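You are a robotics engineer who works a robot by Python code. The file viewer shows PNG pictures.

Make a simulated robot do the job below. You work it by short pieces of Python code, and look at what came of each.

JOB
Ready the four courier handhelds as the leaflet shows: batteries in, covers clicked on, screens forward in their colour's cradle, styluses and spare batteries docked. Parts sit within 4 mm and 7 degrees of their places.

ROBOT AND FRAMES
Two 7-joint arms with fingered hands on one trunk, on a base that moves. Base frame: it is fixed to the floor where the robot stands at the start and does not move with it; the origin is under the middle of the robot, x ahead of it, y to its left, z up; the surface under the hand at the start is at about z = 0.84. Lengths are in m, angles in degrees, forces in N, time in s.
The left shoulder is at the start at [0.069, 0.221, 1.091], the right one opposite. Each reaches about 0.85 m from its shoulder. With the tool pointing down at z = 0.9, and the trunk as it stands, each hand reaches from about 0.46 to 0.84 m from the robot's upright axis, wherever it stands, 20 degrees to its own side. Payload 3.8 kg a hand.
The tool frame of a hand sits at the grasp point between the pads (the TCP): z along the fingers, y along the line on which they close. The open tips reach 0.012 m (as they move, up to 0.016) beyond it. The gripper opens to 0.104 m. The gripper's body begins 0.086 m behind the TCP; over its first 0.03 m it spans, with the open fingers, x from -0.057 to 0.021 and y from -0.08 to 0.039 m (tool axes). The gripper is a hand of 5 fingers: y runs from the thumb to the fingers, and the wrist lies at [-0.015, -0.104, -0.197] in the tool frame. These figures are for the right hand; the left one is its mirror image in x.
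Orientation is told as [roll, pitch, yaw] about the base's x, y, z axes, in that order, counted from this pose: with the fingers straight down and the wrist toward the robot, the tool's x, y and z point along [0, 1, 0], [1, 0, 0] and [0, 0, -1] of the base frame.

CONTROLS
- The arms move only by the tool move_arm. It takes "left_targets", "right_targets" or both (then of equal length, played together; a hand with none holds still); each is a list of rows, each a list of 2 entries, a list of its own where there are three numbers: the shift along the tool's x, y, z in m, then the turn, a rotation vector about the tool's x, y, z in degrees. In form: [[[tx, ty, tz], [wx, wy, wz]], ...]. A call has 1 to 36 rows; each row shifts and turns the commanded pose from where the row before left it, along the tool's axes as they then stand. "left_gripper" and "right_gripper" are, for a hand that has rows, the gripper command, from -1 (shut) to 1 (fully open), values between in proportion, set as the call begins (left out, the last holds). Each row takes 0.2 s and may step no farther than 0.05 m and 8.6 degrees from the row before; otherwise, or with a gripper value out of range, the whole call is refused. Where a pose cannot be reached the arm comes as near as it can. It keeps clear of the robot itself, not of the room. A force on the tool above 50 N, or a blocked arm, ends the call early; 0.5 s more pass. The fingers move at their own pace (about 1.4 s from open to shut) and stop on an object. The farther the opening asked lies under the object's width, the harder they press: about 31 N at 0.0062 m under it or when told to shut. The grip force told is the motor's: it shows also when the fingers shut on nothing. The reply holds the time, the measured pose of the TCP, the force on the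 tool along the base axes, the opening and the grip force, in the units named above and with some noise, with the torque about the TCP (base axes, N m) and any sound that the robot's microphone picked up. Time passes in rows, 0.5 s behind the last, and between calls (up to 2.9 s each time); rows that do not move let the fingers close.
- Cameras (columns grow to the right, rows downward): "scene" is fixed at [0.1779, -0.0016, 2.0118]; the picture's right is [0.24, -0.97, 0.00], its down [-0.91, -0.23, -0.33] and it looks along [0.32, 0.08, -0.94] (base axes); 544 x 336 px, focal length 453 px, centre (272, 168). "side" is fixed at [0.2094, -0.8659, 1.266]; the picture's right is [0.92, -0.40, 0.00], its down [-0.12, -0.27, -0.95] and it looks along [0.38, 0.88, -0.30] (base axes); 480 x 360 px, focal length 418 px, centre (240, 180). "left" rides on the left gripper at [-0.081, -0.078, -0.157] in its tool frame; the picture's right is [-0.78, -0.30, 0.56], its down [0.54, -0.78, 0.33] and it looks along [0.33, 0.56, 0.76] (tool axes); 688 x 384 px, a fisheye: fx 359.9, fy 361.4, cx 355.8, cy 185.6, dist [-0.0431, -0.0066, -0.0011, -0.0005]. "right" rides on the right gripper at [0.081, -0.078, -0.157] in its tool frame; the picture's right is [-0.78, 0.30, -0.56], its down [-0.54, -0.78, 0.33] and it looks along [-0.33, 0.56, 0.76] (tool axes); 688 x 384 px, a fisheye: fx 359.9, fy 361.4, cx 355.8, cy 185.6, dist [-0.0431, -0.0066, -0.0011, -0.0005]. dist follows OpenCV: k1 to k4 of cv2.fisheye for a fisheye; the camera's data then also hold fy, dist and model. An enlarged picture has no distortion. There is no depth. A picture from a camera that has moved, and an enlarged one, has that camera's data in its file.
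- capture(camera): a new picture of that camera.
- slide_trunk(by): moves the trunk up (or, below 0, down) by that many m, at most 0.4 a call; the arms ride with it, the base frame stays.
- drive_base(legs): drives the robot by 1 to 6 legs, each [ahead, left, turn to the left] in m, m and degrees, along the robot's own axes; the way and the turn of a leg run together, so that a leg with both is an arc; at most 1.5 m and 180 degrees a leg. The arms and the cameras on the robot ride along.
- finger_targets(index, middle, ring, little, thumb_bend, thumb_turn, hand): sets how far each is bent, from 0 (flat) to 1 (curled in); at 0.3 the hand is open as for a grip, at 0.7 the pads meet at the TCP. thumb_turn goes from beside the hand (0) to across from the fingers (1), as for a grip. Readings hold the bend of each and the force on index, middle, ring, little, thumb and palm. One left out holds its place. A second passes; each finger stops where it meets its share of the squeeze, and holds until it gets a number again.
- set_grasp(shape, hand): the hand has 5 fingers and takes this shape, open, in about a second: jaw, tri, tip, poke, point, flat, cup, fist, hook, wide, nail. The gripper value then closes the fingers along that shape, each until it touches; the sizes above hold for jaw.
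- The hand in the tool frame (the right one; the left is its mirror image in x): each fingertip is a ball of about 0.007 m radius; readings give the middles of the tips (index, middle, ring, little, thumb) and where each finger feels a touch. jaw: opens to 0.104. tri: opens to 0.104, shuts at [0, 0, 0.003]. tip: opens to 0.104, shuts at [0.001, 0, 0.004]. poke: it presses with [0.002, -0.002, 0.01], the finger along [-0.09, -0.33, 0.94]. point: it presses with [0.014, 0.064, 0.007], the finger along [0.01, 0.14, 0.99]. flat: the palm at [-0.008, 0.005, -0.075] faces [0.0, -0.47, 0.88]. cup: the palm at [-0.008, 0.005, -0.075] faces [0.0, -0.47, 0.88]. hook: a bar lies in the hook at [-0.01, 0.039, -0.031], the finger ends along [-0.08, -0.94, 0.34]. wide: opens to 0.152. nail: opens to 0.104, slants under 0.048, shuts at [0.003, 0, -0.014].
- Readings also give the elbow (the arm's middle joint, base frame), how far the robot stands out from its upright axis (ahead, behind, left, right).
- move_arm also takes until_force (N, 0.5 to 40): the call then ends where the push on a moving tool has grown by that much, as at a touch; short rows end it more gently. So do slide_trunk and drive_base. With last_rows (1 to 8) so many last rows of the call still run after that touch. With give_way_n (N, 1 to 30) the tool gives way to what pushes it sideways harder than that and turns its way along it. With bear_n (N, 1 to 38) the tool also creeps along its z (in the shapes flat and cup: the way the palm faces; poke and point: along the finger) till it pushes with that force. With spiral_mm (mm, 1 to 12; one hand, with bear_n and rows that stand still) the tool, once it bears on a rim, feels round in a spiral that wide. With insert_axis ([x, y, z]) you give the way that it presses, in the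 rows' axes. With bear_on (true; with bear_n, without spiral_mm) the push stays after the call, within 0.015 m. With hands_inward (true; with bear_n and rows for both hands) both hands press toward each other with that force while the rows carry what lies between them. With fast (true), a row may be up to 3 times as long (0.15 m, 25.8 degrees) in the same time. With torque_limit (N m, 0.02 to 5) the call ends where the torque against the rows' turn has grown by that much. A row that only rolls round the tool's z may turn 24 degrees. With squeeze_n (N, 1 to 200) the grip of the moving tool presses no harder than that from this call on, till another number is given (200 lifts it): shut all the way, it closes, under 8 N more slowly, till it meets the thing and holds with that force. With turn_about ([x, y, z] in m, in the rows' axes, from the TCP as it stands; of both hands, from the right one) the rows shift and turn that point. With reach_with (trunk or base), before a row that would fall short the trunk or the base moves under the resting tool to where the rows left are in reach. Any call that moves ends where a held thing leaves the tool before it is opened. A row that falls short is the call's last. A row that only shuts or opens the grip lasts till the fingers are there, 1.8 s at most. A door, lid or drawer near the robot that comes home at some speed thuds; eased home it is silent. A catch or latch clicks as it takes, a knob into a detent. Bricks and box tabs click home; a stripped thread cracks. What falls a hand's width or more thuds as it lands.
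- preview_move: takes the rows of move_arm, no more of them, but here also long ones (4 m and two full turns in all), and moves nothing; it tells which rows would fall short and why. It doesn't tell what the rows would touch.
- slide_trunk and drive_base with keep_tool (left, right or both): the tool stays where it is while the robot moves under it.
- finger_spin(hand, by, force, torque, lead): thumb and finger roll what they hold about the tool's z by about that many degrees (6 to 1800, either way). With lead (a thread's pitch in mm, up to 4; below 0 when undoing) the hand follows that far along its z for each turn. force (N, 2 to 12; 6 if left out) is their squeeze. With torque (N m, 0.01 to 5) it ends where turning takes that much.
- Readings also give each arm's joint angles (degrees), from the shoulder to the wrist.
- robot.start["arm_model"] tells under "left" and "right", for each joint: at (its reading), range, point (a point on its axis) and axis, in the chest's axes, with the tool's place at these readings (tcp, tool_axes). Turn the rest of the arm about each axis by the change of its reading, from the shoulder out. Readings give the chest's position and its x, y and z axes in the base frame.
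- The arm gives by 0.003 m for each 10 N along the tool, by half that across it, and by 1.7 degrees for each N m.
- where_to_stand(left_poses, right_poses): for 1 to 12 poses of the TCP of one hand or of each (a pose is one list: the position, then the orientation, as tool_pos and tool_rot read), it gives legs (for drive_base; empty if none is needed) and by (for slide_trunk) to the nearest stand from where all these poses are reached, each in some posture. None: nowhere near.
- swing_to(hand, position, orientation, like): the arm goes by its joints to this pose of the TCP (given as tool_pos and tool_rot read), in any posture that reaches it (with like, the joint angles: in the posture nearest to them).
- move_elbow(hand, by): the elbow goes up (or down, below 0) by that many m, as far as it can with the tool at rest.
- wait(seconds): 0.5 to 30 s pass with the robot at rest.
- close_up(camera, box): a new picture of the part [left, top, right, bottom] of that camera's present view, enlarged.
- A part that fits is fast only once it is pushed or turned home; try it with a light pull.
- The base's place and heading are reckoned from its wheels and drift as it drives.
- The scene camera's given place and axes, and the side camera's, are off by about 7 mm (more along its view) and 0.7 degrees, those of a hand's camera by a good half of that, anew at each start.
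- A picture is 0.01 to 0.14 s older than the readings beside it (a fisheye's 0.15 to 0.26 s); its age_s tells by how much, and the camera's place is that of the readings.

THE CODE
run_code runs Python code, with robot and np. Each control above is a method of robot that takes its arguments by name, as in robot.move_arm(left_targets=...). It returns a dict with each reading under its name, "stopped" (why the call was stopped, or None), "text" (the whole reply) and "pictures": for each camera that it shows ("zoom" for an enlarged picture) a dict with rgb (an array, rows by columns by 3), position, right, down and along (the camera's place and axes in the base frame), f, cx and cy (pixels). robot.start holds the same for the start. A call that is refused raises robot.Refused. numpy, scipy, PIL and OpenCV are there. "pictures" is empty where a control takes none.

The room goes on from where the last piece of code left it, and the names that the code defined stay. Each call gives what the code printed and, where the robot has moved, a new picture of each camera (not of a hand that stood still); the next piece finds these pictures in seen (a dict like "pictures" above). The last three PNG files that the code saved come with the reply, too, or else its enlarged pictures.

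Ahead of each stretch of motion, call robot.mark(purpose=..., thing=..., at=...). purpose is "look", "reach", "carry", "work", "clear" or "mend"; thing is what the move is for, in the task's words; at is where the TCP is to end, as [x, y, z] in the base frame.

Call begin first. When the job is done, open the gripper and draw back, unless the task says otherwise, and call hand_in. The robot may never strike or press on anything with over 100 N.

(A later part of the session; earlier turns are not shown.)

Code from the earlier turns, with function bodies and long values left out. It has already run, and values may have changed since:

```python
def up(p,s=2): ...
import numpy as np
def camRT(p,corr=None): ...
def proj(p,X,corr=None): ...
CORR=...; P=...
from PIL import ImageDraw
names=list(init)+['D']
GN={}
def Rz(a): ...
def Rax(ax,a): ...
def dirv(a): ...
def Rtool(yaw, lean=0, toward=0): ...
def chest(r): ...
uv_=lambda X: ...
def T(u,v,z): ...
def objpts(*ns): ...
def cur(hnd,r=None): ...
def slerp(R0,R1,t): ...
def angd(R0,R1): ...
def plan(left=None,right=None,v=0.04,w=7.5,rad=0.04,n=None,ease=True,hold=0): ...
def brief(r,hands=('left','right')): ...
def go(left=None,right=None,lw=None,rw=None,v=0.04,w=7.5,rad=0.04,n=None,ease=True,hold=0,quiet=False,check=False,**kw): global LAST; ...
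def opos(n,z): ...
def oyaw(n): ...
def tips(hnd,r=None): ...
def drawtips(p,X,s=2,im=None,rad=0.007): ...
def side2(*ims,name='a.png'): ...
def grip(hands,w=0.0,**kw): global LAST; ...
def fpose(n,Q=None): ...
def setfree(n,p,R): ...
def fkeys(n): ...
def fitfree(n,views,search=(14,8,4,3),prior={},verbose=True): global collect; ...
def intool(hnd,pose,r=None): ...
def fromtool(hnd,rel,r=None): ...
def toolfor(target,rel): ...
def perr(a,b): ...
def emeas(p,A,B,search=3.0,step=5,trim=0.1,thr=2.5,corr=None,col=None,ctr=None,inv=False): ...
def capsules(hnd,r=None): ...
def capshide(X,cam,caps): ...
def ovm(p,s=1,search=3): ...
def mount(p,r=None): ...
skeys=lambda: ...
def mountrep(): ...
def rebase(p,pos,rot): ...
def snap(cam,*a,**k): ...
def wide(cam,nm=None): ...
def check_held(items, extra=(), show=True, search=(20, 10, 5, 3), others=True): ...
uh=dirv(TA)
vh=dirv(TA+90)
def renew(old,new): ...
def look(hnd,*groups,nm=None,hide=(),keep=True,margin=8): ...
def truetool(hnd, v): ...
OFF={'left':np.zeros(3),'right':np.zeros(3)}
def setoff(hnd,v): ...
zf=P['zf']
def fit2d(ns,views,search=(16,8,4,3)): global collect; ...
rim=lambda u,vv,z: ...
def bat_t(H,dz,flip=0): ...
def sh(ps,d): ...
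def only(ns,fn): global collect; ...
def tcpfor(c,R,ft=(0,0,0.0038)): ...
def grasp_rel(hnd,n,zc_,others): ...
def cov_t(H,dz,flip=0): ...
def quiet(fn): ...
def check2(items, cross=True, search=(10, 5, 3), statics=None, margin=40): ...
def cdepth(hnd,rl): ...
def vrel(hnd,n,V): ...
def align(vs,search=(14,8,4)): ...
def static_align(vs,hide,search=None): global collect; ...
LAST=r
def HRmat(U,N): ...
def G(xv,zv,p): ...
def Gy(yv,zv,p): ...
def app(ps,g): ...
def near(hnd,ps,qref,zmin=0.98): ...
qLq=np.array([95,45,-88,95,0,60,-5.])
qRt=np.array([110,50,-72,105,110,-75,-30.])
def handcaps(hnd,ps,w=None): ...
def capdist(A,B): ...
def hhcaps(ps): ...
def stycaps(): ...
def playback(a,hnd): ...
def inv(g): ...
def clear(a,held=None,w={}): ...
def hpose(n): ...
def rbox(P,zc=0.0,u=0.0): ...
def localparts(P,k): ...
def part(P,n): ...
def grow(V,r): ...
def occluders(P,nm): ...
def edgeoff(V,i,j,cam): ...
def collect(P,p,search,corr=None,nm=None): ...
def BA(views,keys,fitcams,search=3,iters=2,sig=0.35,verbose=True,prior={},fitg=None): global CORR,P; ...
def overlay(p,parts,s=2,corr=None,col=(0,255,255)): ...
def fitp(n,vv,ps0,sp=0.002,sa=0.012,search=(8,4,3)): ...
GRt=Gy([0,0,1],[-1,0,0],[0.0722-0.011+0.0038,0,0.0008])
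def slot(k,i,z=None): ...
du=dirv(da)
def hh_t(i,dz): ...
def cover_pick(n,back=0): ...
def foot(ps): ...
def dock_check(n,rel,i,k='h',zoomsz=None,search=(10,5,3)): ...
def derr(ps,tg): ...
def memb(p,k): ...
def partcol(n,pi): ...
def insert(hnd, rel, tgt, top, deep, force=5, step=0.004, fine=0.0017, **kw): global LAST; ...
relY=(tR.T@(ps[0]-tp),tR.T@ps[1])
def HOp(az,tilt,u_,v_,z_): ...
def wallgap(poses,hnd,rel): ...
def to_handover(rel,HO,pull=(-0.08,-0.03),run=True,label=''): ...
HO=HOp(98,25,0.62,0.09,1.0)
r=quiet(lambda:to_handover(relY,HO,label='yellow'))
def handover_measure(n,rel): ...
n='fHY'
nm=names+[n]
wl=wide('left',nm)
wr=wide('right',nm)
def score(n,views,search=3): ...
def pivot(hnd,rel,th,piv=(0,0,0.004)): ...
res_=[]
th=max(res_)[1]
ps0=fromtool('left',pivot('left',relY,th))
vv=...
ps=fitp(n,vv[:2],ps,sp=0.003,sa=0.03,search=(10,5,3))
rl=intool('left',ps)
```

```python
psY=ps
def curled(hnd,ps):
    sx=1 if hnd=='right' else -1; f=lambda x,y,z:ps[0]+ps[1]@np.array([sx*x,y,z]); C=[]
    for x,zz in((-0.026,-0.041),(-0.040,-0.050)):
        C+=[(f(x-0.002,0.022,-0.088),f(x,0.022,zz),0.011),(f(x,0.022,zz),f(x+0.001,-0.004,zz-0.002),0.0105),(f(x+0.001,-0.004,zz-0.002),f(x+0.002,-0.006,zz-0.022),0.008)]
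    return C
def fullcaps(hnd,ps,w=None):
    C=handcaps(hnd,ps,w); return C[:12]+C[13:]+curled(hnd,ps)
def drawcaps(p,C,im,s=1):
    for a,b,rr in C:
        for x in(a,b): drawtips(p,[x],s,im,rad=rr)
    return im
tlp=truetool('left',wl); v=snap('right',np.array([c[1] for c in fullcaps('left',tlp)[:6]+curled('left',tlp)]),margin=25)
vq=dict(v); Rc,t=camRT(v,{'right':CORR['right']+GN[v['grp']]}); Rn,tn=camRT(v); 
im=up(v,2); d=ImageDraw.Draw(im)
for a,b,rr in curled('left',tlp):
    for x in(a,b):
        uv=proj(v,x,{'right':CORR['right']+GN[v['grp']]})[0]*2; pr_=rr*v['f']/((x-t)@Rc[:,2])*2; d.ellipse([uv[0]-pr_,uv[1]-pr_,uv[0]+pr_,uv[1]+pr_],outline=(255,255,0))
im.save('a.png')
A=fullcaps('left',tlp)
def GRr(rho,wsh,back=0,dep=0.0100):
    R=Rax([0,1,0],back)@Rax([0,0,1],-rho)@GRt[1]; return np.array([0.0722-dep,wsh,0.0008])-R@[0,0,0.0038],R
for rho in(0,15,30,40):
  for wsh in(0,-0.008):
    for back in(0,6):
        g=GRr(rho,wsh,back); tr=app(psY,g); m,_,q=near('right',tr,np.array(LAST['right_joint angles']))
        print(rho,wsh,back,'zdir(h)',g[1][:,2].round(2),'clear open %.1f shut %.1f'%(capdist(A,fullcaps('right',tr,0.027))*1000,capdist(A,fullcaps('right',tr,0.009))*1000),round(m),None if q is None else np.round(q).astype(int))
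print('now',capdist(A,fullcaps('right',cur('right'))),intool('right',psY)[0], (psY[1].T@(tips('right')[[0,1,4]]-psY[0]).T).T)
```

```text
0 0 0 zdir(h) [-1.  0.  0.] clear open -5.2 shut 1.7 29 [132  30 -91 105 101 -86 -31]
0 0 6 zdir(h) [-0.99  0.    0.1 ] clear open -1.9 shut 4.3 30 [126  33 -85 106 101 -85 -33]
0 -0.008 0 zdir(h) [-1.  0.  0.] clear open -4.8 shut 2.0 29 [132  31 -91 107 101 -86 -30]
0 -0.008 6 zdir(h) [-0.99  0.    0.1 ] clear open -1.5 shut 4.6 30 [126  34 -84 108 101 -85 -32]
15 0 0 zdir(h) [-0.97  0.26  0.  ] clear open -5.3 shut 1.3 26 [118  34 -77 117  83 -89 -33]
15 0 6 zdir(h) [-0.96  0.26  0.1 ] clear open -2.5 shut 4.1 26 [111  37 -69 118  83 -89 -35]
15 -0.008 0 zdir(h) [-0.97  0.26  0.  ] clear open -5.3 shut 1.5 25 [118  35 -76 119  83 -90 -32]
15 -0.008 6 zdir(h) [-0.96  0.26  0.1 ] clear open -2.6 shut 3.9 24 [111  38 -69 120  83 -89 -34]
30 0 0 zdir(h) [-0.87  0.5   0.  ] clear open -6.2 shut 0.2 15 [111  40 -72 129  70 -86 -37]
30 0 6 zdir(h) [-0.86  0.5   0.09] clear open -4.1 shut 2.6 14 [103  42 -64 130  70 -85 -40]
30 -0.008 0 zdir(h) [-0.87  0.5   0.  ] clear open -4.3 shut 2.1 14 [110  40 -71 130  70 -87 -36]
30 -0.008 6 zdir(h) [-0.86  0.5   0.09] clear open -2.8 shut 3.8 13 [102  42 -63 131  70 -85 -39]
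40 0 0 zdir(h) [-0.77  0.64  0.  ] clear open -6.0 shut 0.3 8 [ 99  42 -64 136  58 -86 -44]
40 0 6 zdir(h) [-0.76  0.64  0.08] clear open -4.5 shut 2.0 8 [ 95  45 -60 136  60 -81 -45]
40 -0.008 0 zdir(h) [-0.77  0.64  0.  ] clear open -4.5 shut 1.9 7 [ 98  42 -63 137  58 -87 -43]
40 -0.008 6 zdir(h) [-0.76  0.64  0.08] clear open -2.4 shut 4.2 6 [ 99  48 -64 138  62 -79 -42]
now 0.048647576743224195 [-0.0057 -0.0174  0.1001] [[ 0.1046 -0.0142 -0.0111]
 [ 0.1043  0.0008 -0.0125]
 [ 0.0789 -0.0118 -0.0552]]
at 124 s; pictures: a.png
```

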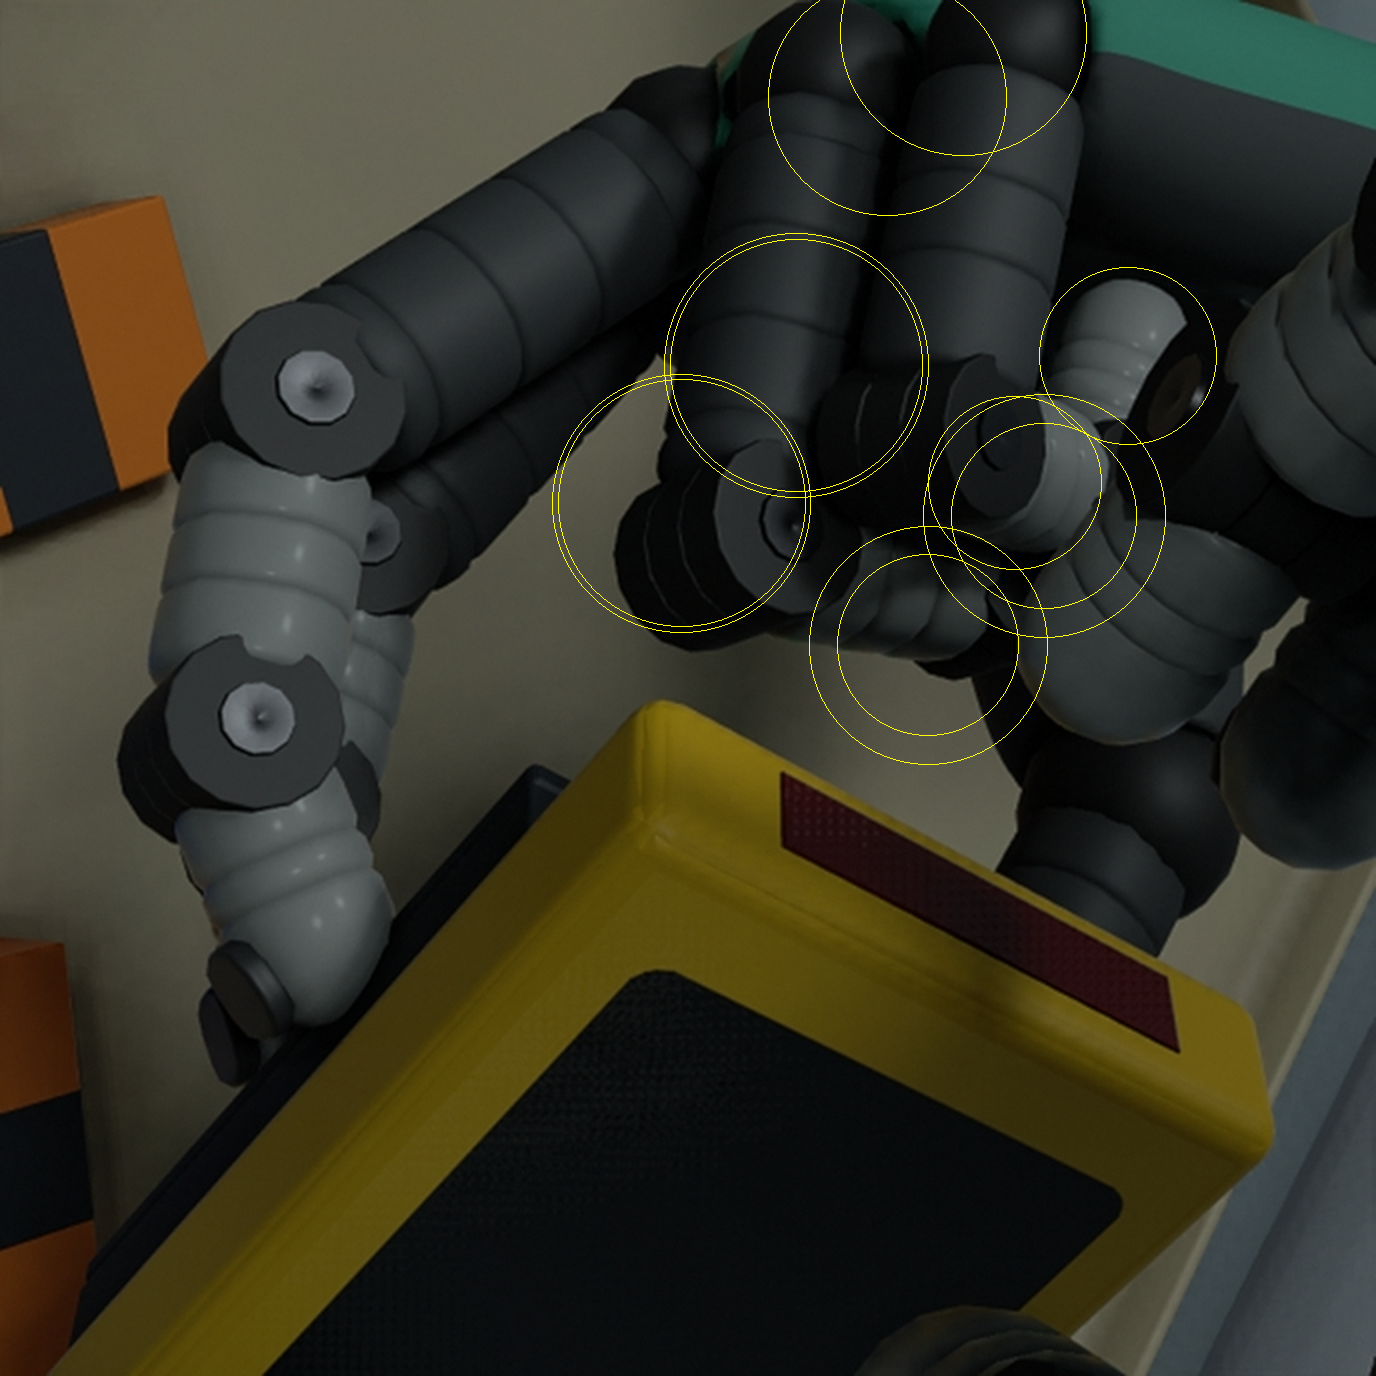

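```python
import inspect
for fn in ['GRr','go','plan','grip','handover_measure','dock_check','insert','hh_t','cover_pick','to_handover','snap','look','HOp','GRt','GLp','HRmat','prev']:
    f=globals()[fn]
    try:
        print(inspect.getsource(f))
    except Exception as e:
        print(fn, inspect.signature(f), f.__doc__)
print(cur('left'),cur('right'))
print(psY)
```

```text
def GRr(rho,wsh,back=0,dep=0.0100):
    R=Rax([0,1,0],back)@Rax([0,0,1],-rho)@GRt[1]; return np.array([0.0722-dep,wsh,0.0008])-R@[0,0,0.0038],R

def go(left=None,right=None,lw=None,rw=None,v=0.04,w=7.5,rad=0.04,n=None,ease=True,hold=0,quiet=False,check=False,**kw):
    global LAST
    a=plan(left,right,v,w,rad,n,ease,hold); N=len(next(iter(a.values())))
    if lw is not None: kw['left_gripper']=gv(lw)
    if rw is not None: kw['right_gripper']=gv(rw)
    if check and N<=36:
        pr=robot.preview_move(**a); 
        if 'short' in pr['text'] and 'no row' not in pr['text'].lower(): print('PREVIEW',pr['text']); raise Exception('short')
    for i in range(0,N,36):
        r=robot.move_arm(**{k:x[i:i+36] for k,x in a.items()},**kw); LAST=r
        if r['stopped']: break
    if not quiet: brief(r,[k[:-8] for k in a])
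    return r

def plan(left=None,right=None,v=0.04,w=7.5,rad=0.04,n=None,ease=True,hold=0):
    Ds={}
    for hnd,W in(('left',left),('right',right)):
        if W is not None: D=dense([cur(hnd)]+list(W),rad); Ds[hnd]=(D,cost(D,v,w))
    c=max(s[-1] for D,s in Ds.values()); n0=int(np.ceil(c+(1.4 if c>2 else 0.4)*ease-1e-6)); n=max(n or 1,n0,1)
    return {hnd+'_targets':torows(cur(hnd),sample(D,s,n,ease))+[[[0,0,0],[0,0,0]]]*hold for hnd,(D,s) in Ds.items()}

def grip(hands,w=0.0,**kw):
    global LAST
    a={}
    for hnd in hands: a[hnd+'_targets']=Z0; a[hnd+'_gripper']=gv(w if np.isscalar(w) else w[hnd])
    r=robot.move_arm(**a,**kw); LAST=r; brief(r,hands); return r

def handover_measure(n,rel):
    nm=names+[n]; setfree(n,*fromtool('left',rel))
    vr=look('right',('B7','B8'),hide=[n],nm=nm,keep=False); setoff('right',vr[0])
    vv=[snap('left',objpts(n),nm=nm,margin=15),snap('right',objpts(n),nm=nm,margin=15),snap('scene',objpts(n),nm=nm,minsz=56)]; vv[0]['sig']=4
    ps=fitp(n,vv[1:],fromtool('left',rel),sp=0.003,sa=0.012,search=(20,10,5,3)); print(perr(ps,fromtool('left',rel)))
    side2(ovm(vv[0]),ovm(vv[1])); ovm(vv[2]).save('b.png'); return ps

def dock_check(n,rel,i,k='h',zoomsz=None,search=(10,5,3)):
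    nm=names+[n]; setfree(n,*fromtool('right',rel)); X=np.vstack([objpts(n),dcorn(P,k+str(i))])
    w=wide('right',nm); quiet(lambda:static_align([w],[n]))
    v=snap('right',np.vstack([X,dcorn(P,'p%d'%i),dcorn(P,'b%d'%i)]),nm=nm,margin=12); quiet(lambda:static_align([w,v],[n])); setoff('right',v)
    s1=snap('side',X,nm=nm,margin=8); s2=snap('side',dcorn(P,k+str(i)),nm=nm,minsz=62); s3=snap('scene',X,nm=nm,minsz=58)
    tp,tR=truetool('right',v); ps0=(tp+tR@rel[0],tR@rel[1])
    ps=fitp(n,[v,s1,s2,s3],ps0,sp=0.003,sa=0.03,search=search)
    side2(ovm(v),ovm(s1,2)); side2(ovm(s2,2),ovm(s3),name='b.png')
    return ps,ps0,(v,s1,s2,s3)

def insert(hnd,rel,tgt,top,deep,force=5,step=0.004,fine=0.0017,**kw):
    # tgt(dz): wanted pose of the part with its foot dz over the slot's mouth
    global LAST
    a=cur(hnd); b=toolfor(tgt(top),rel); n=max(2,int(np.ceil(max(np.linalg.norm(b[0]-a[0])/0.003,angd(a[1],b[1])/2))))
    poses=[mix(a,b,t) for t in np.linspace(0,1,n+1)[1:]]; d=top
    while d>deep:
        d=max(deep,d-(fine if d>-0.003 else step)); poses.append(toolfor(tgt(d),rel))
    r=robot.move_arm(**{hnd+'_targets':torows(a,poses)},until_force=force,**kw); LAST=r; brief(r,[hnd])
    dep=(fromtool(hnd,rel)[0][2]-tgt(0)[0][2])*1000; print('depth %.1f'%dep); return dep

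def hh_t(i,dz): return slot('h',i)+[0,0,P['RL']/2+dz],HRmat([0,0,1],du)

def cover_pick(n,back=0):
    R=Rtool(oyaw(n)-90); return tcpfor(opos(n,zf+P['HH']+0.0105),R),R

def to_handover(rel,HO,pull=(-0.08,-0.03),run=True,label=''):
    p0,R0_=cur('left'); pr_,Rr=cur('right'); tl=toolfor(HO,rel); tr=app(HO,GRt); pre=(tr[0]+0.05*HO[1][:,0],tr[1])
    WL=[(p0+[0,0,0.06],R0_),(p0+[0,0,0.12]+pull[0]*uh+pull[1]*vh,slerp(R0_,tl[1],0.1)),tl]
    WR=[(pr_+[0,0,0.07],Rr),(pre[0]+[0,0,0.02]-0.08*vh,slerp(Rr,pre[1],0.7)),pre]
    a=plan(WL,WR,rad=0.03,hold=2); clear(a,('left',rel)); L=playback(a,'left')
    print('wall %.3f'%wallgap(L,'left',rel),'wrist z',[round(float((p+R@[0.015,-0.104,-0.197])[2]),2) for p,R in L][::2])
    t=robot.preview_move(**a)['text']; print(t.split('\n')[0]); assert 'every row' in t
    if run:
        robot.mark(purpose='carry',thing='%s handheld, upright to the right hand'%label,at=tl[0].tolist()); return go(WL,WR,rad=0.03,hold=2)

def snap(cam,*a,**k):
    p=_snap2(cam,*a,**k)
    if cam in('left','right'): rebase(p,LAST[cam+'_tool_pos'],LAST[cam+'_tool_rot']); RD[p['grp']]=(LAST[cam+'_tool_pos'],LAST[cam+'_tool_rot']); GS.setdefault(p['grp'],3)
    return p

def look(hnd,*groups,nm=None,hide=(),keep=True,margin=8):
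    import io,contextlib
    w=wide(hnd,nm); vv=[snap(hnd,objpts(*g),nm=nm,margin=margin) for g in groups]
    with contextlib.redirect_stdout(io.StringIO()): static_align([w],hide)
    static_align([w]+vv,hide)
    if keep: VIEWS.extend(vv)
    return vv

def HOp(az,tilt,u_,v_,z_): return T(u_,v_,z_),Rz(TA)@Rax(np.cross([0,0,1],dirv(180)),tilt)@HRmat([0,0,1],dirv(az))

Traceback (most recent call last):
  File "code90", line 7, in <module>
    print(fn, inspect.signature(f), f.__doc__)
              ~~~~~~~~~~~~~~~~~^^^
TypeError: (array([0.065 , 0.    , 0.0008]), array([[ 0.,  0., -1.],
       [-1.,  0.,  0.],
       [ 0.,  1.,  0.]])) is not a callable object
at 124 s; pictures: none, as the robot has not moved
```

```python
print(cur('left'),cur('right'))
print(psY)
print(LAST['text'])
```

```text
(array([0.5675, 0.2543, 1.0131]), array([[-0.4031, -0.8388,  0.366 ],
       [-0.1138, -0.3509, -0.9295],
       [ 0.9081, -0.4163,  0.046 ]])) (array([0.5312, 0.2274, 1.1045]), array([[-0.8399, -0.3643,  0.4023],
       [-0.3546,  0.9295,  0.1013],
       [-0.4108, -0.0576, -0.9099]]))
(array([0.5826, 0.2233, 1.0167]), array([[-0.5343,  0.8213, -0.2   ],
       [ 0.3848,  0.4469,  0.8076],
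       [ 0.7527,  0.3545, -0.5548]]))
clock: 124.2
left_tool_pos: [0.5675, 0.2543, 1.0131]
left_tool_rot: [92.9, 24.6, -157.3]
left_contact_force: [0.6, 0.3, -2.9]
left_mean force: [0.24, -0.38, -2.19]
left_wrist_torque: [0.06, 0.07, -0.01]
left_width: 0.0369
left_grasp_force: 20.3
left_shape: tri
left_bend: [0.57, 0.53, 1.0, 1.0, 0.55, 1.0]
left_finger forces: [7.2, 12.8, 0.0, 0.0, 18.1, 0.0]
left_fingertips: [[-0.0089, 0.0242, 0.0036], [0.0081, 0.029, 0.004], [0.0247, -0.0053, -0.0656], [0.0368, -0.0062, -0.0706], [0.0002, -0.0278, 0.0027]]
left_touch: [[-0.0057, 0.0252, 0.0111], [0.0081, 0.0249, 0.0035], -, -, [-0.0001, -0.0238, 0.0029]]
left_joint angles: [90.7, 41.5, -80.1, 90.3, 157.2, -67.2, 166.4]
left_elbow: [0.2942, 0.6449, 1.05]
right_tool_pos: [0.5312, 0.2274, 1.1045]
right_tool_rot: [-24.3, 3.3, 111.4]
right_contact_force: [-0.3, -0.3, 0.6]
right_mean force: [-0.01, 0.17, 0.11]
right_wrist_torque: [0.01, 0.0, 0.01]
right_width: 0.0352
right_grasp_force: 0.0
right_shape: tri
right_bend: [0.56, 0.56, 0.95, 0.96, 0.56, 1.0]
right_finger forces: [0.1, 0.0, 0.0, 0.0, 0.1, 0.0]
right_fingertips: [[0.0076, 0.0249, 0.0037], [-0.0075, 0.025, 0.004], [-0.0252, -0.0076, -0.0555], [-0.0366, -0.0074, -0.0617], [0.0003, -0.0256, 0.0036]]
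right_joint angles: [97.1, 43.2, -47.7, 112.6, 101.6, -86.6, -37.0]
right_elbow: [0.4464, -0.138, 1.0921]
left joints allow a turn about the tool's z of: [180.0, -10.0]
right joints allow a turn about the tool's z of: [200.0, -140.0]
trunk travel left (down, up): [-0.176, 0.281]
robot x, y, heading: [0.0754, 0.2017, 11.1]
stands out: [0.6, 0.388, 0.465, 0.483]
chest position: [0.1042, 0.2045, 1.0987]
chest axes: [[0.9594, 0.1933, -0.2054], [-0.1975, 0.9803, 0.0001], [0.2014, 0.0405, 0.9787]]
at 124 s; pictures: none, as the robot has not moved
```

```python
ch=chest(LAST)
tr=sh(app(psY,GRr(0,0.0,5,0.011)),-OFF['right'])
U=psY[1][:,0]; N=psY[1][:,2]; Wv=psY[1][:,1]
c0=cur('right')
def inH(x): return (np.array(x)+OFF['right']-psY[0])@psY[1]
print('tips now',inH(tips('right')).round(4))
print('rot to do',angd(c0[1],tr[1]))
pre=sh(tr,0.024*U)
mid=(pre[0]+0.012*U-0.008*N,slerp(c0[1],tr[1],0.85))
W=[mid,pre,tr]
a=plan(None,W,rad=0.012,v=0.02,hold=1)
L=playback(a,'right')
tl=np.array(LAST['right_fingertips'])
for p,R in L:
    t=inH(tl@R.T+p)
    print((t[[0,1,4]]*1000).round(0).tolist(), 'left clr %.1f'%(1000*capdist(fullcaps('right',sh((p,R),OFF['right']),0.027),fullcaps('left',sh(cur('left'),OFF.get('left',0)),0.037))))
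print(robot.preview_move(**a)['text'])
print(OFF)
print('left tips in H',((tips('left')+OFF['left']-psY[0])@psY[1]*1000).round(1))
```

```text
tips now [[ 0.1029 -0.0141 -0.0118]
 [ 0.1027  0.0009 -0.0132]
 [ 0.1373  0.0122 -0.0732]
 [ 0.1427  0.0233 -0.0774]
 [ 0.0773 -0.0117 -0.0559]]
rot to do 26.351383674091483
[[103.0, -14.0, -12.0], [103.0, 1.0, -13.0], [77.0, -12.0, -56.0]] left clr 51.3
[[103.0, -13.0, -7.0], [102.0, 2.0, -9.0], [79.0, -10.0, -53.0]] left clr 47.3
[[102.0, -11.0, 1.0], [102.0, 4.0, 1.0], [84.0, -7.0, -46.0]] left clr 39.5
[[102.0, -9.0, 10.0], [101.0, 6.0, 9.0], [89.0, -4.0, -39.0]] left clr 31.8
[[98.0, -8.0, 19.0], [98.0, 8.0, 18.0], [90.0, -1.0, -31.0]] left clr 22.3
[[82.0, -8.0, 25.0], [82.0, 8.0, 25.0], [78.0, -0.0, -25.0]] left clr 8.7
[[69.0, -8.0, 26.0], [69.0, 8.0, 26.0], [65.0, -0.0, -25.0]] left clr 0.0
[[63.0, -8.0, 26.0], [63.0, 8.0, 26.0], [59.0, -0.0, -25.0]] left clr -2.9
[[63.0, -8.0, 26.0], [63.0, 8.0, 26.0], [59.0, -0.0, -25.0]] left clr -2.9
every row is in reach
right fingertips at the last pose, as now bent (base frame): [[0.536, 0.266, 1.048], [0.549, 0.273, 1.054], [0.54, 0.272, 1.123], [0.547, 0.278, 1.133], [0.554, 0.227, 1.077]]
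{'left': array([ 0.0016, -0.0016,  0.0014]), 'right': array([ 0.0011, -0.0011, -0.0008])}
left tips in H [[  7.3 -22.6  32. ]
 [ 21.6 -28.4  23.4]
 [ 71.9  11.5  70. ]
 [ 84.9  12.1  68. ]
 [ 15.6  28.6  22.1]]
at 124 s; pictures: scene, side
```

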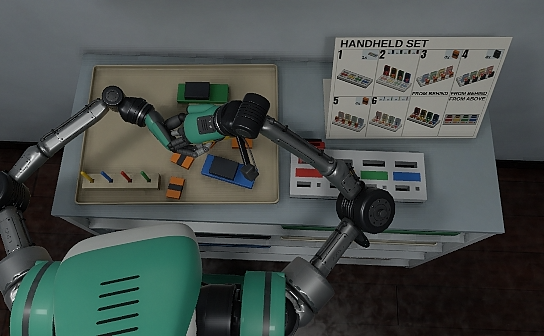

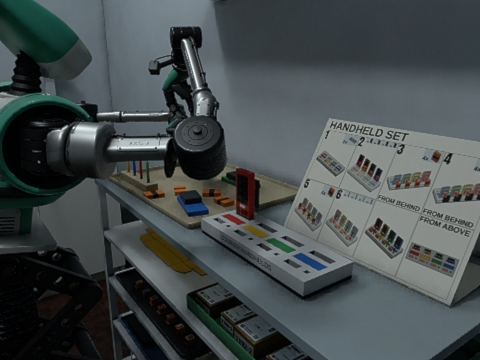

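```python
tr=sh(app(psY,GRr(0,-0.002,5.5,0.0105)),-OFF['right'])
pre=sh(tr,0.024*U); mid=(pre[0]+0.012*U-0.008*N,slerp(c0[1],tr[1],0.85))
robot.mark(purpose='reach',thing='yellow handheld, top end',at=tr[0].tolist())
r=go(None,[mid,pre,tr],rw=0.027,rad=0.012,v=0.02,hold=1)
brief(r,['left'])
print(inH(tips('right')).round(4))
```

```text
t 126.0 stopped: None
  right [0.5453, 0.2492, 1.0657] [-24.0, 28.7, 106.7] F [0.1, -0.7, 0.6] T [0.01, 0.0, -0.01] w 0.0242 g 0.2 ff [0.0, 0.1, 0.0, 0.1, 0.1, 0.0] q [108, 29, -65, 106, 88, -100, -31]
  >> right joints allow a turn about the tool's z of: [200.0, -140.0]
t 126.0 stopped: None
  left [0.5671, 0.2543, 1.0133] [93.3, 24.5, -157.2] F [0.2, -0.7, -2.5] T [0.08, 0.03, -0.03] w 0.0369 g 19.6 ff [7.2, 12.8, 0.0, 0.1, 18.1, 0.0] q [91, 42, -80, 90, 157, -67, 166]
  >> right joints allow a turn about the tool's z of: [200.0, -140.0]
[[ 0.0633 -0.0105  0.0217]
 [ 0.0634  0.0072  0.0212]
 [ 0.1204  0.0231 -0.0114]
 [ 0.1254  0.0348 -0.0147]
 [ 0.0595 -0.0019 -0.0205]]
at 126 s; pictures: scene, right, side
```

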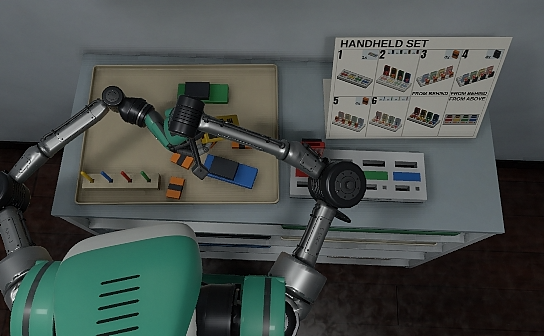

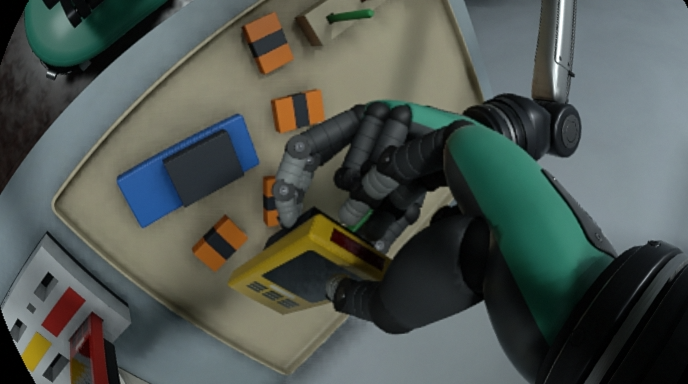

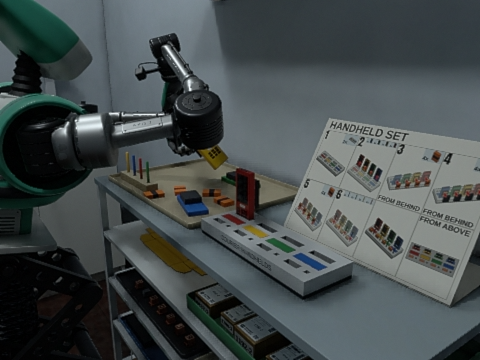

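```python
n='fHY'; nm=names+[n]; setfree(n,*psY)
v=snap('right',objpts(n),nm=nm,margin=25)
im=ovm(v); im=drawtips(v,tips('right')[[0,1,4]]+OFF['right'],1,im); im.save('a.png')
s=snap('side',objpts(n),nm=nm,margin=10); ovm(s,2).save('b.png')
```

```text
at 126 s; pictures: a.png, b.png
```

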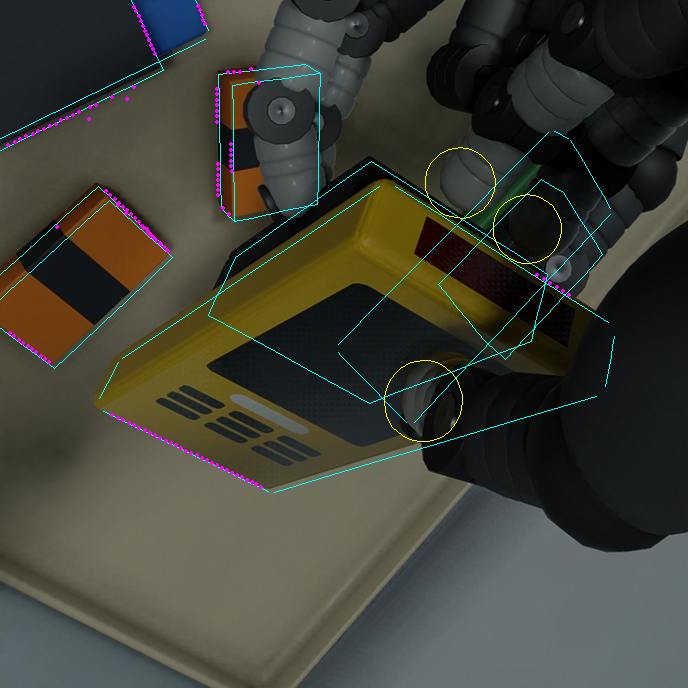

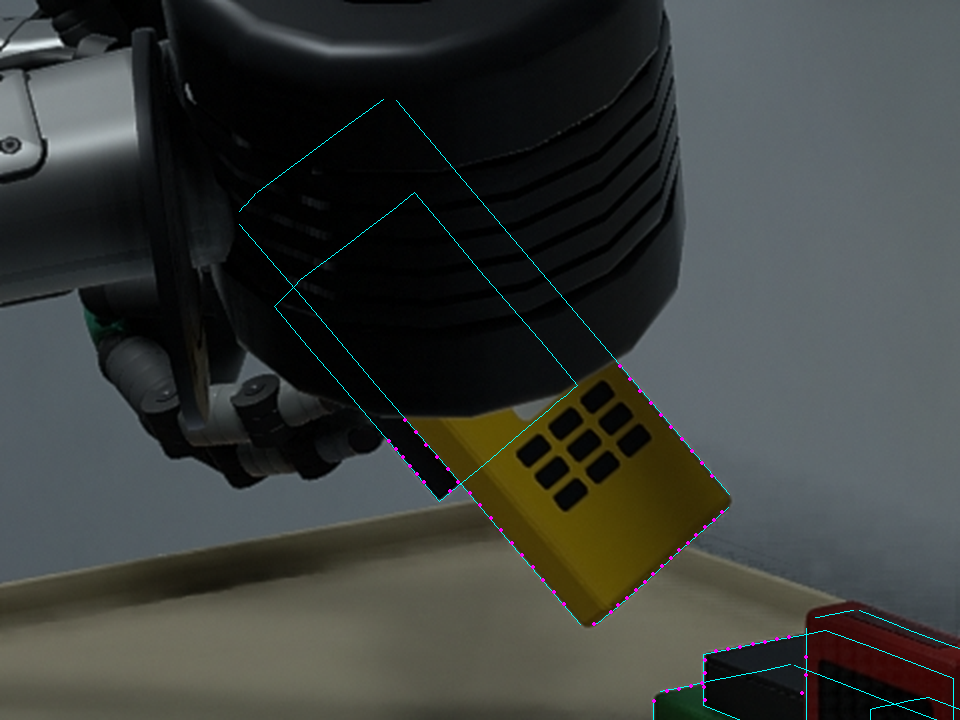

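```python
r=grip(['right'],0,squeeze_n=28)
brief(r,['left'])
print(inH(tips('right')).round(4), r['right_touch'])
```

```text
t 127.1 stopped: None
  right [0.5453, 0.249, 1.0654] [-24.0, 28.7, 106.7] F [0.9, -0.4, 0.0] T [0.01, 0.0, -0.06] w 0.0104 g 27.8 ff [12.7, 10.1, 0.0, 0.1, 23.6, 0.1] q [108, 29, -65, 107, 88, -100, -31]
  >> right joints allow a turn about the tool's z of: [200.0, -140.0]
t 127.1 stopped: None
  left [0.5671, 0.2543, 1.0133] [93.3, 24.5, -157.2] F [0.4, 1.1, -2.6] T [0.05, -0.02, 0.02] w 0.0374 g 19.6 ff [7.1, 13.0, 0.1, 0.1, 18.1, 0.0] q [91, 42, -80, 90, 157, -67, 166]
  >> right joints allow a turn about the tool's z of: [200.0, -140.0]
[[ 0.0621 -0.0109  0.0125]
 [ 0.062   0.0072  0.0135]
 [ 0.122   0.0227 -0.0126]
 [ 0.1276  0.0342 -0.0139]
 [ 0.0606 -0.0015 -0.0122]] [[0.009, 0.0077, 0.0037], [-0.0088, 0.0084, 0.0035], None, None, [0.0003, -0.0075, 0.0033]]
at 127 s; pictures: scene, right, side
```

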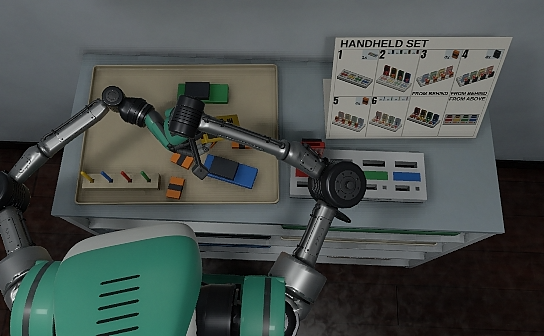

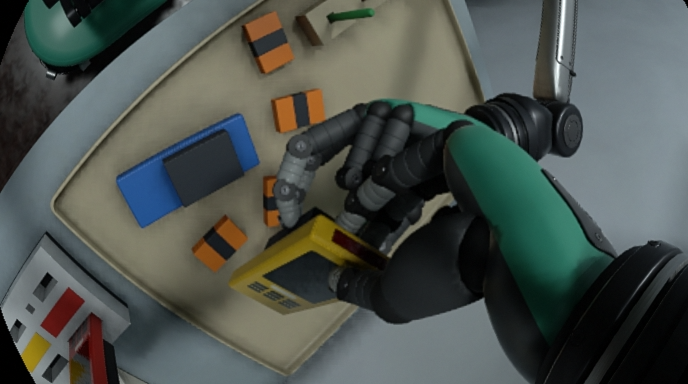

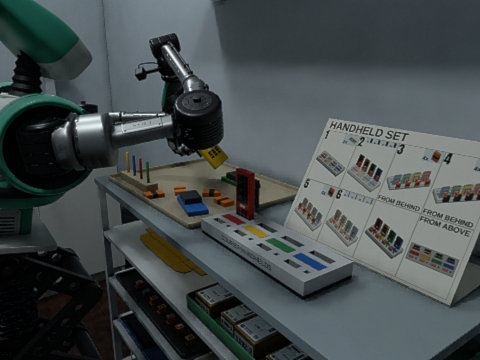

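```python
robot.mark(purpose='clear',thing='yellow handheld, left hand lets go',at=cur('left')[0].tolist())
r=grip(['left'],0.070)
brief(r,['right'])
print('left tips in H',((tips('left')+OFF['left']-psY[0])@psY[1]*1000).round(1))
vr=look('right',('B7','B8'),hide=[n],nm=nm,keep=False); setoff('right',vr[0])
vv=[snap('left',objpts(n),nm=nm,margin=15),snap('right',objpts(n),nm=nm,margin=15),snap('side',objpts(n),nm=nm,margin=10)]
ps=fitp(n,vv[1:],psY,sp=0.003,sa=0.03,search=(20,10,5,3)); print(perr(ps,psY))
side2(ovm(vv[0]),ovm(vv[1])); ovm(vv[2],2).save('b.png')
```

```text
t 128.8 stopped: None
  left [0.5673, 0.2538, 1.0145] [93.4, 24.5, -157.1] F [-1.1, -0.1, 0.1] T [-0.01, -0.01, 0.01] w 0.0715 g 0.1 ff [0.0, 0.0, 0.1, 0.0, 0.1, 0.0] q [90, 42, -80, 90, 158, -67, 166]
  >> left joints allow a turn about the tool's z of: [180.0, -10.0]
t 128.8 stopped: None
  right [0.544, 0.2491, 1.0644] [-24.1, 28.5, 106.6] F [-0.2, -0.2, -0.4] T [0.05, 0.07, -0.03] w 0.008 g 28.3 ff [13.4, 13.3, 0.1, 0.1, 25.3, 0.0] q [108, 29, -65, 107, 88, -99, -31]
  >> left joints allow a turn about the tool's z of: [180.0, -10.0]
left tips in H [[  7.8 -40.6  33. ]
 [ 24.2 -43.4  24.3]
 [ 67.9  12.1  61.7]
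 [ 82.5  13.2  60.6]
 [ 16.8  43.7  18.9]]
it 3 n 609 median px 0.299 inl 0.89
('right', 128.8) [-0.5025  2.0726  0.298 ] [-0.0626  0.2129 -0.1778]
right offset mm [ 2.1 -0.8  0.7] deg [ 0.06 -0.23  0.16]
it 3 n 195 median px 0.228 inl 0.85
(array([-3.7982,  1.3429, -2.3393]), array([-0.6282,  2.8991,  1.3312]))
at 129 s; pictures: scene, left, side, a.png, b.png
```

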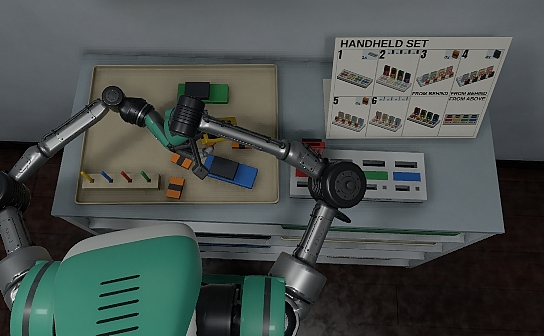

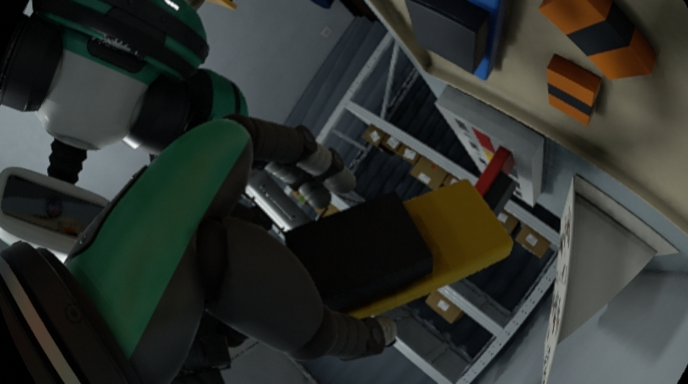

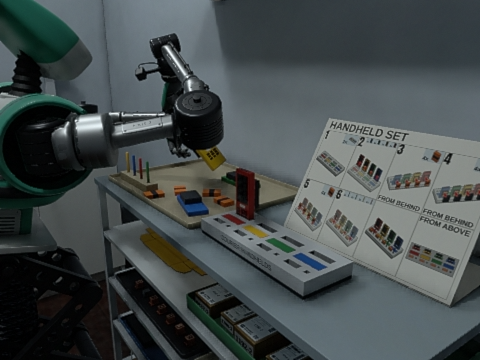

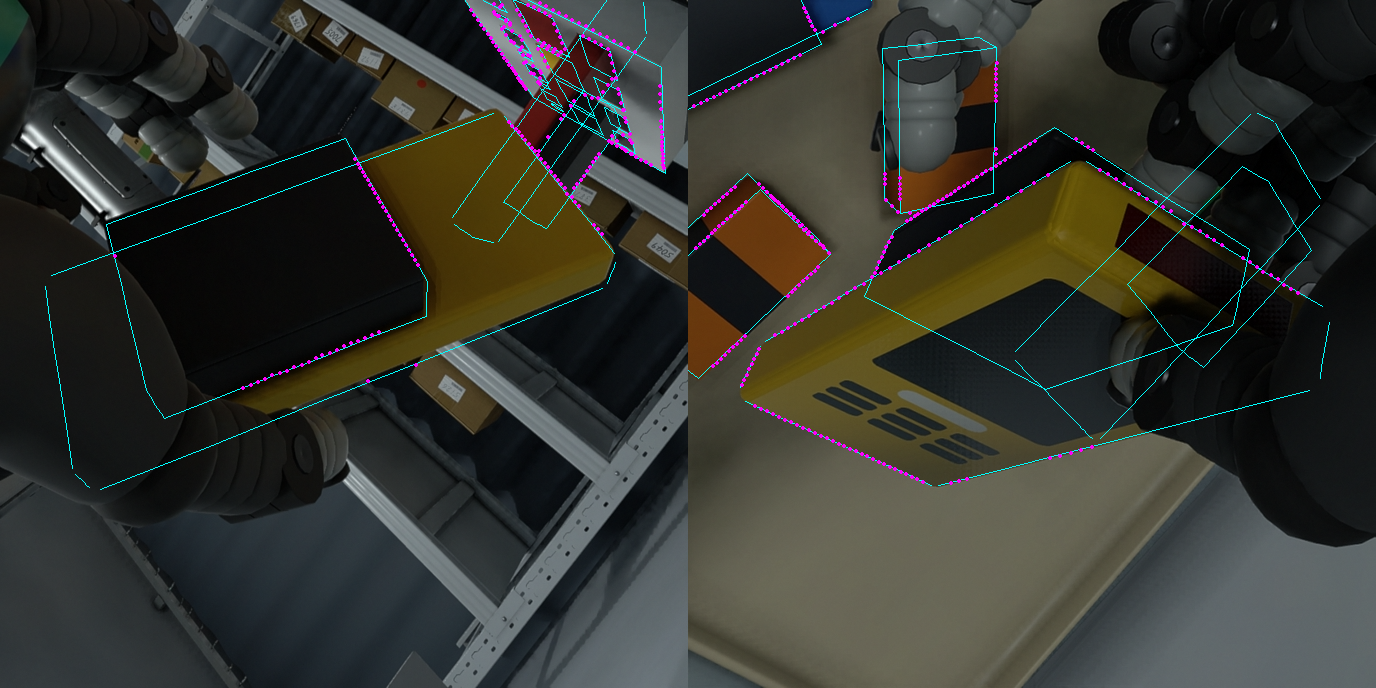

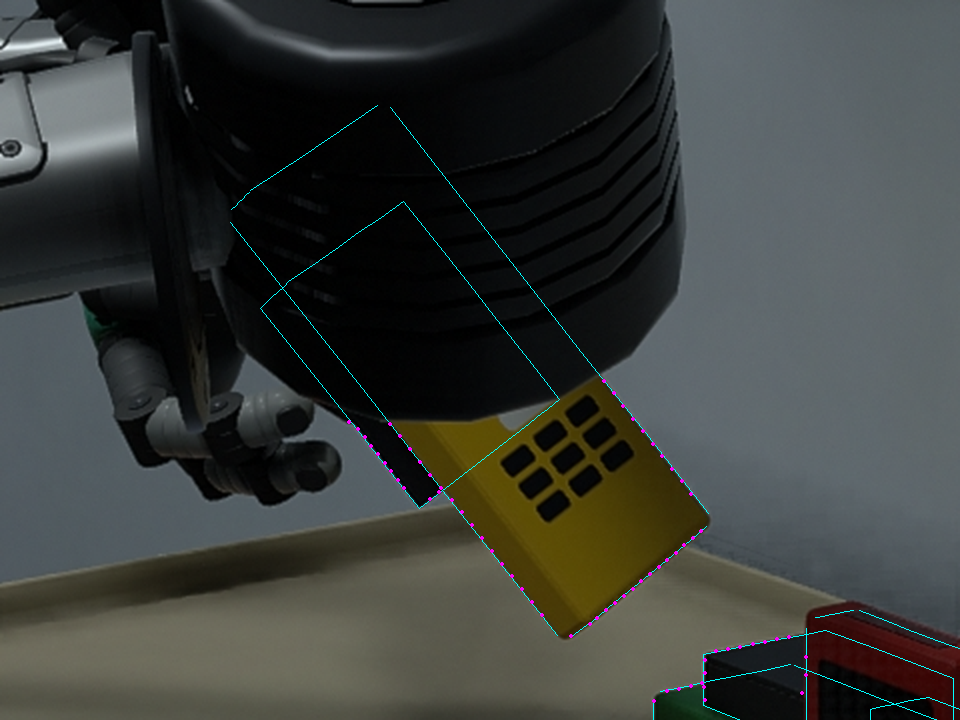

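```python
tp,tR=truetool('right',vr[0]); relY=(tR.T@(ps[0]-tp),tR.T@ps[1]); print(relY)
print([ (k,i,uv_(slot(k,i))) for k in 'hbs' for i in range(4)])
print(P['HH'],P['RL'],zf)
```

```text
(array([ 0.0023, -0.0039,  0.0646]), array([[-0.0402, -0.9982,  0.0437],
       [ 0.078 ,  0.0405,  0.9961],
       [-0.9961,  0.0435,  0.0762]]))
[('h', 0, array([[ 0.5832, -0.15  ,  0.8815]])), ('h', 1, array([[ 0.5791, -0.236 ,  0.8815]])), ('h', 2, array([[ 0.5751, -0.3219,  0.8815]])), ('h', 3, array([[ 0.571 , -0.4079,  0.8815]])), ('b', 0, array([[ 0.5178, -0.1339,  0.8815]])), ('b', 1, array([[ 0.5138, -0.2198,  0.8815]])), ('b', 2, array([[ 0.5097, -0.3058,  0.8815]])), ('b', 3, array([[ 0.5057, -0.3918,  0.8815]])), ('s', 0, array([[ 0.5159, -0.1728,  0.8815]])), ('s', 1, array([[ 0.5119, -0.2588,  0.8815]])), ('s', 2, array([[ 0.5078, -0.3448,  0.8815]])), ('s', 3, array([[ 0.5038, -0.4307,  0.8815]]))]
0.015858551080292528 0.14459179028969665 0.8457456299237348
at 129 s; pictures: none, as the robot has not moved
```

```python
for nn in ['HGc','HBc']:
    X=objpts(nn); o=opos(nn,0); R=Rz(oyaw(nn)); Y=(X-o)@R; print(nn,Y.min(0).round(4),Y.max(0).round(4), hpose(nn)[0]-o)
print({k:round(v,4) for k,v in P.items() if not k[0] in 'fBCHS' or len(k)<=3 and k[0] in 'HC' and k[-1] not in 'xya'})
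```

```text
HGc [-0.0838 -0.0262  0.8482] [0.0556 0.0262 0.8786] [ 0.0031 -0.0137  0.8537]
HBc [-0.0838 -0.0262  0.8482] [0.0556 0.0262 0.8786] [-0.0009 -0.014   0.8537]
{'zf': np.float64(0.8457), 'CL': np.float64(0.0685), 'CW': np.float64(0.0485), 'CH': np.float64(0.0169), 'KL': np.float64(0.0611), 'KW': np.float64(0.041), 'KH': np.float64(0.0112), 'HH': np.float64(0.0159), 'HL': np.float64(0.1434), 'HW': np.float64(0.0569), 'Ho': np.float64(0.0141), 'KT': np.float64(0.0017), 'Dx': np.float64(0.5982), 'Dy': np.float64(-0.1358), 'Da': np.float64(0.1991), 'Dz': np.float64(0.8815), 'DL': np.float64(0.1301), 'DW': np.float64(0.3564), 'pitch': np.float64(0.0861), 'hu': np.float64(0.0301), 'hv': np.float64(-0.0001), 'hl': np.float64(0.017), 'hw': np.float64(0.0592), 'pu': np.float64(-0.0038), 'pv': np.float64(-0.0002), 'pl': np.float64(0.0239), 'pw': np.float64(0.072), 'bu': np.float64(-0.036), 'bv': np.float64(0.0129), 'bl': np.float64(0.0152), 'bw': np.float64(0.0371), 'su': np.float64(-0.036), 'sv': np.float64(-0.0261), 'sl': np.float64(0.0102), 'RL': np.float64(0.1446), 'RW': np.float64(0.0576), 'RH': np.float64(0.0158), 'Rr': np.float64(0.0026), 'Rz': np.float64(-0.0002), 'Cz0': 0.008}
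at 129 s; pictures: none, as the robot has not moved
```

```python
def body_pick(n,h=0.0137):
    R=Rtool(oyaw(n)-90); c=hpose(n)[0]+0.002*dirv(oyaw(n)); return np.array([c[0],c[1],zf+h]),R
pl,Rl=cur('left'); pr_,Rr=cur('right'); Nn=ps[1][:,2]
gp=body_pick('HGc')
WL=[(pl-0.035*Rl[:,2]+[0,0,0.0],Rl),(gp[0]+[0,0,0.15]-0.06*uh+0.05*vh,slerp(Rl,gp[1],0.75)),sh(gp,[0,0,0.05])]
hov=toolfor(hh_t(1,0.008),relY)
WR=[(pr_-0.035*Nn,Rr),(T(0.525,-0.06,hov[0][2]+0.03),slerp(Rr,hov[1],0.75)),sh(hov,-0.05*du+[0,0,0.012]),hov]
a=plan(WL,WR,rad=0.03,w=6.5,hold=3); clear(a,('right',relY),{'left':0.07})
L=playback(a,'right'); red=hhcaps(fpose('fHR'))
print('red',[round(1000*capdist(fullcaps('right',x,0.01)+hhcaps(app(x,relY)),red)) for x in L])
print('foot z',[round(float(foot(app(x,relY))[2]),3) for x in L])
print('left wall',wallgap(playback(a,'left'),'left',None))
print(robot.preview_move(**a)['text'])
```

```text
rows 31 hands [-2, 25, 54, 69, 80, 88, 96, 104, 112, 121, 129, 138, 149, 159, 169, 181, 193, 206, 221, 239, 258, 279, 283, 285, 290, 298, 288, 268, 260, 260, 260, 260] 
 styluses min 65 lowest [0.931, 0.93, 0.941, 0.953, 0.959, 0.956, 0.952, 0.949, 0.946, 0.943, 0.94, 0.937, 0.934, 0.931, 0.929, 0.926, 0.924, 0.922, 0.92, 0.918, 0.915, 0.912, 0.91, 0.907, 0.904, 0.902, 0.896, 0.891, 0.889, 0.889, 0.889, 0.889]
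red [157, 146, 128, 117, 109, 102, 96, 89, 80, 71, 62, 55, 49, 44, 40, 37, 35, 34, 34, 34, 28, 20, 20, 21, 22, 31, 34, 30, 30, 30, 30, 30]
foot z [0.957, 0.965, 0.972, 0.97, 0.968, 0.965, 0.961, 0.958, 0.955, 0.951, 0.948, 0.945, 0.942, 0.939, 0.936, 0.933, 0.93, 0.928, 0.925, 0.922, 0.919, 0.916, 0.912, 0.909, 0.906, 0.903, 0.897, 0.892, 0.889, 0.889, 0.889, 0.889]
left wall 0.051509608376661756
every row is in reach
left fingertips at the last pose, as now bent (base frame): [[0.783, 0.34, 0.904], [0.78, 0.358, 0.904], [0.728, 0.363, 0.965], [0.725, 0.374, 0.971], [0.698, 0.331, 0.905]]
right fingertips at the last pose, as now bent (base frame): [[0.63, -0.077, 1.026], [0.634, -0.094, 1.026], [0.614, -0.112, 1.095], [0.614, -0.123, 1.101], [0.608, -0.09, 1.025]]
at 129 s; pictures: scene, side
```

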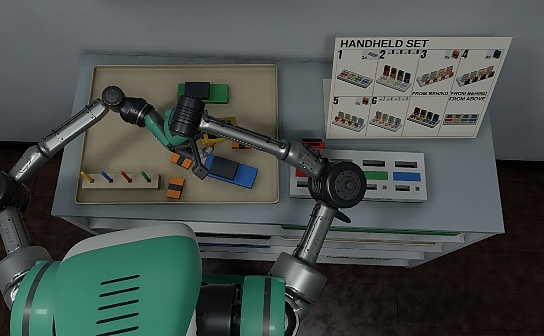

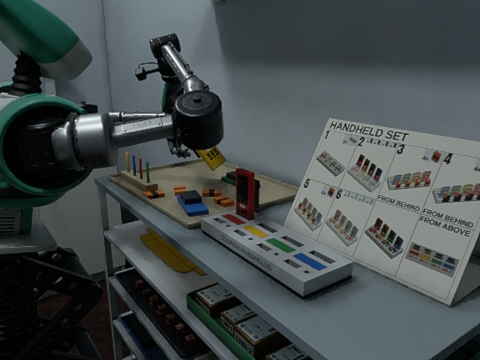

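```python
WR=[(pr_-0.035*Nn,Rr),(T(0.52,-0.06,hov[0][2]+0.03),slerp(Rr,hov[1],0.75)),sh(hov,-0.055*du+[0,0,0.016]),hov]
robot.mark(purpose='carry',thing='yellow handheld to the yellow cradle',at=hov[0].tolist())
r=go(WL,WR,rad=0.03,w=6.5,hold=3)
ps,ps0,vv=dock_check('fHY',relY,1,search=(20,10,5,3))
derr(ps0,hh_t(1,0.008)); derr(ps,hh_t(1,0.008))
```

```text
t 135.2 stopped: None
  left [0.7395, 0.3414, 0.9077] [0.3, -0.1, 12.5] F [0.6, -0.8, -1.4] T [0.01, 0.02, 0.0] w 0.0715 g 0.0 ff [0.1, 0.1, 0.0, 0.0, 0.1, 0.0] q [113, 13, -106, 69, 72, -62, 64]
  right [0.62, -0.0859, 1.0282] [-2.6, -4.5, 9.3] F [-0.4, 0.4, -2.2] T [-0.01, 0.03, -0.01] w 0.008 g 28.0 ff [13.2, 13.0, 0.0, 0.1, 26.2, 0.0] q [91, 95, -58, 121, 80, -73, 30]
  >> left joints allow a turn about the tool's z of: [80.0, -50.0] / right joints allow a turn about the tool's z of: [60.0, -120.0]
right offset mm [-1.6 -2.1 -0.8] deg [ 0.09 -0.68  0.03]
it 3 n 316 median px 0.379 inl 0.68
foot du,dv,dz mm [ 2.05 -1.26  0.91] rot about du,dv,z [-0.34 -0.69  0.23]
foot du,dv,dz mm [-0.04 -3.89  1.63] rot about du,dv,z [-1.71 -0.1  -1.19]
at 135 s; pictures: scene, right, left, side, a.png, b.png
```

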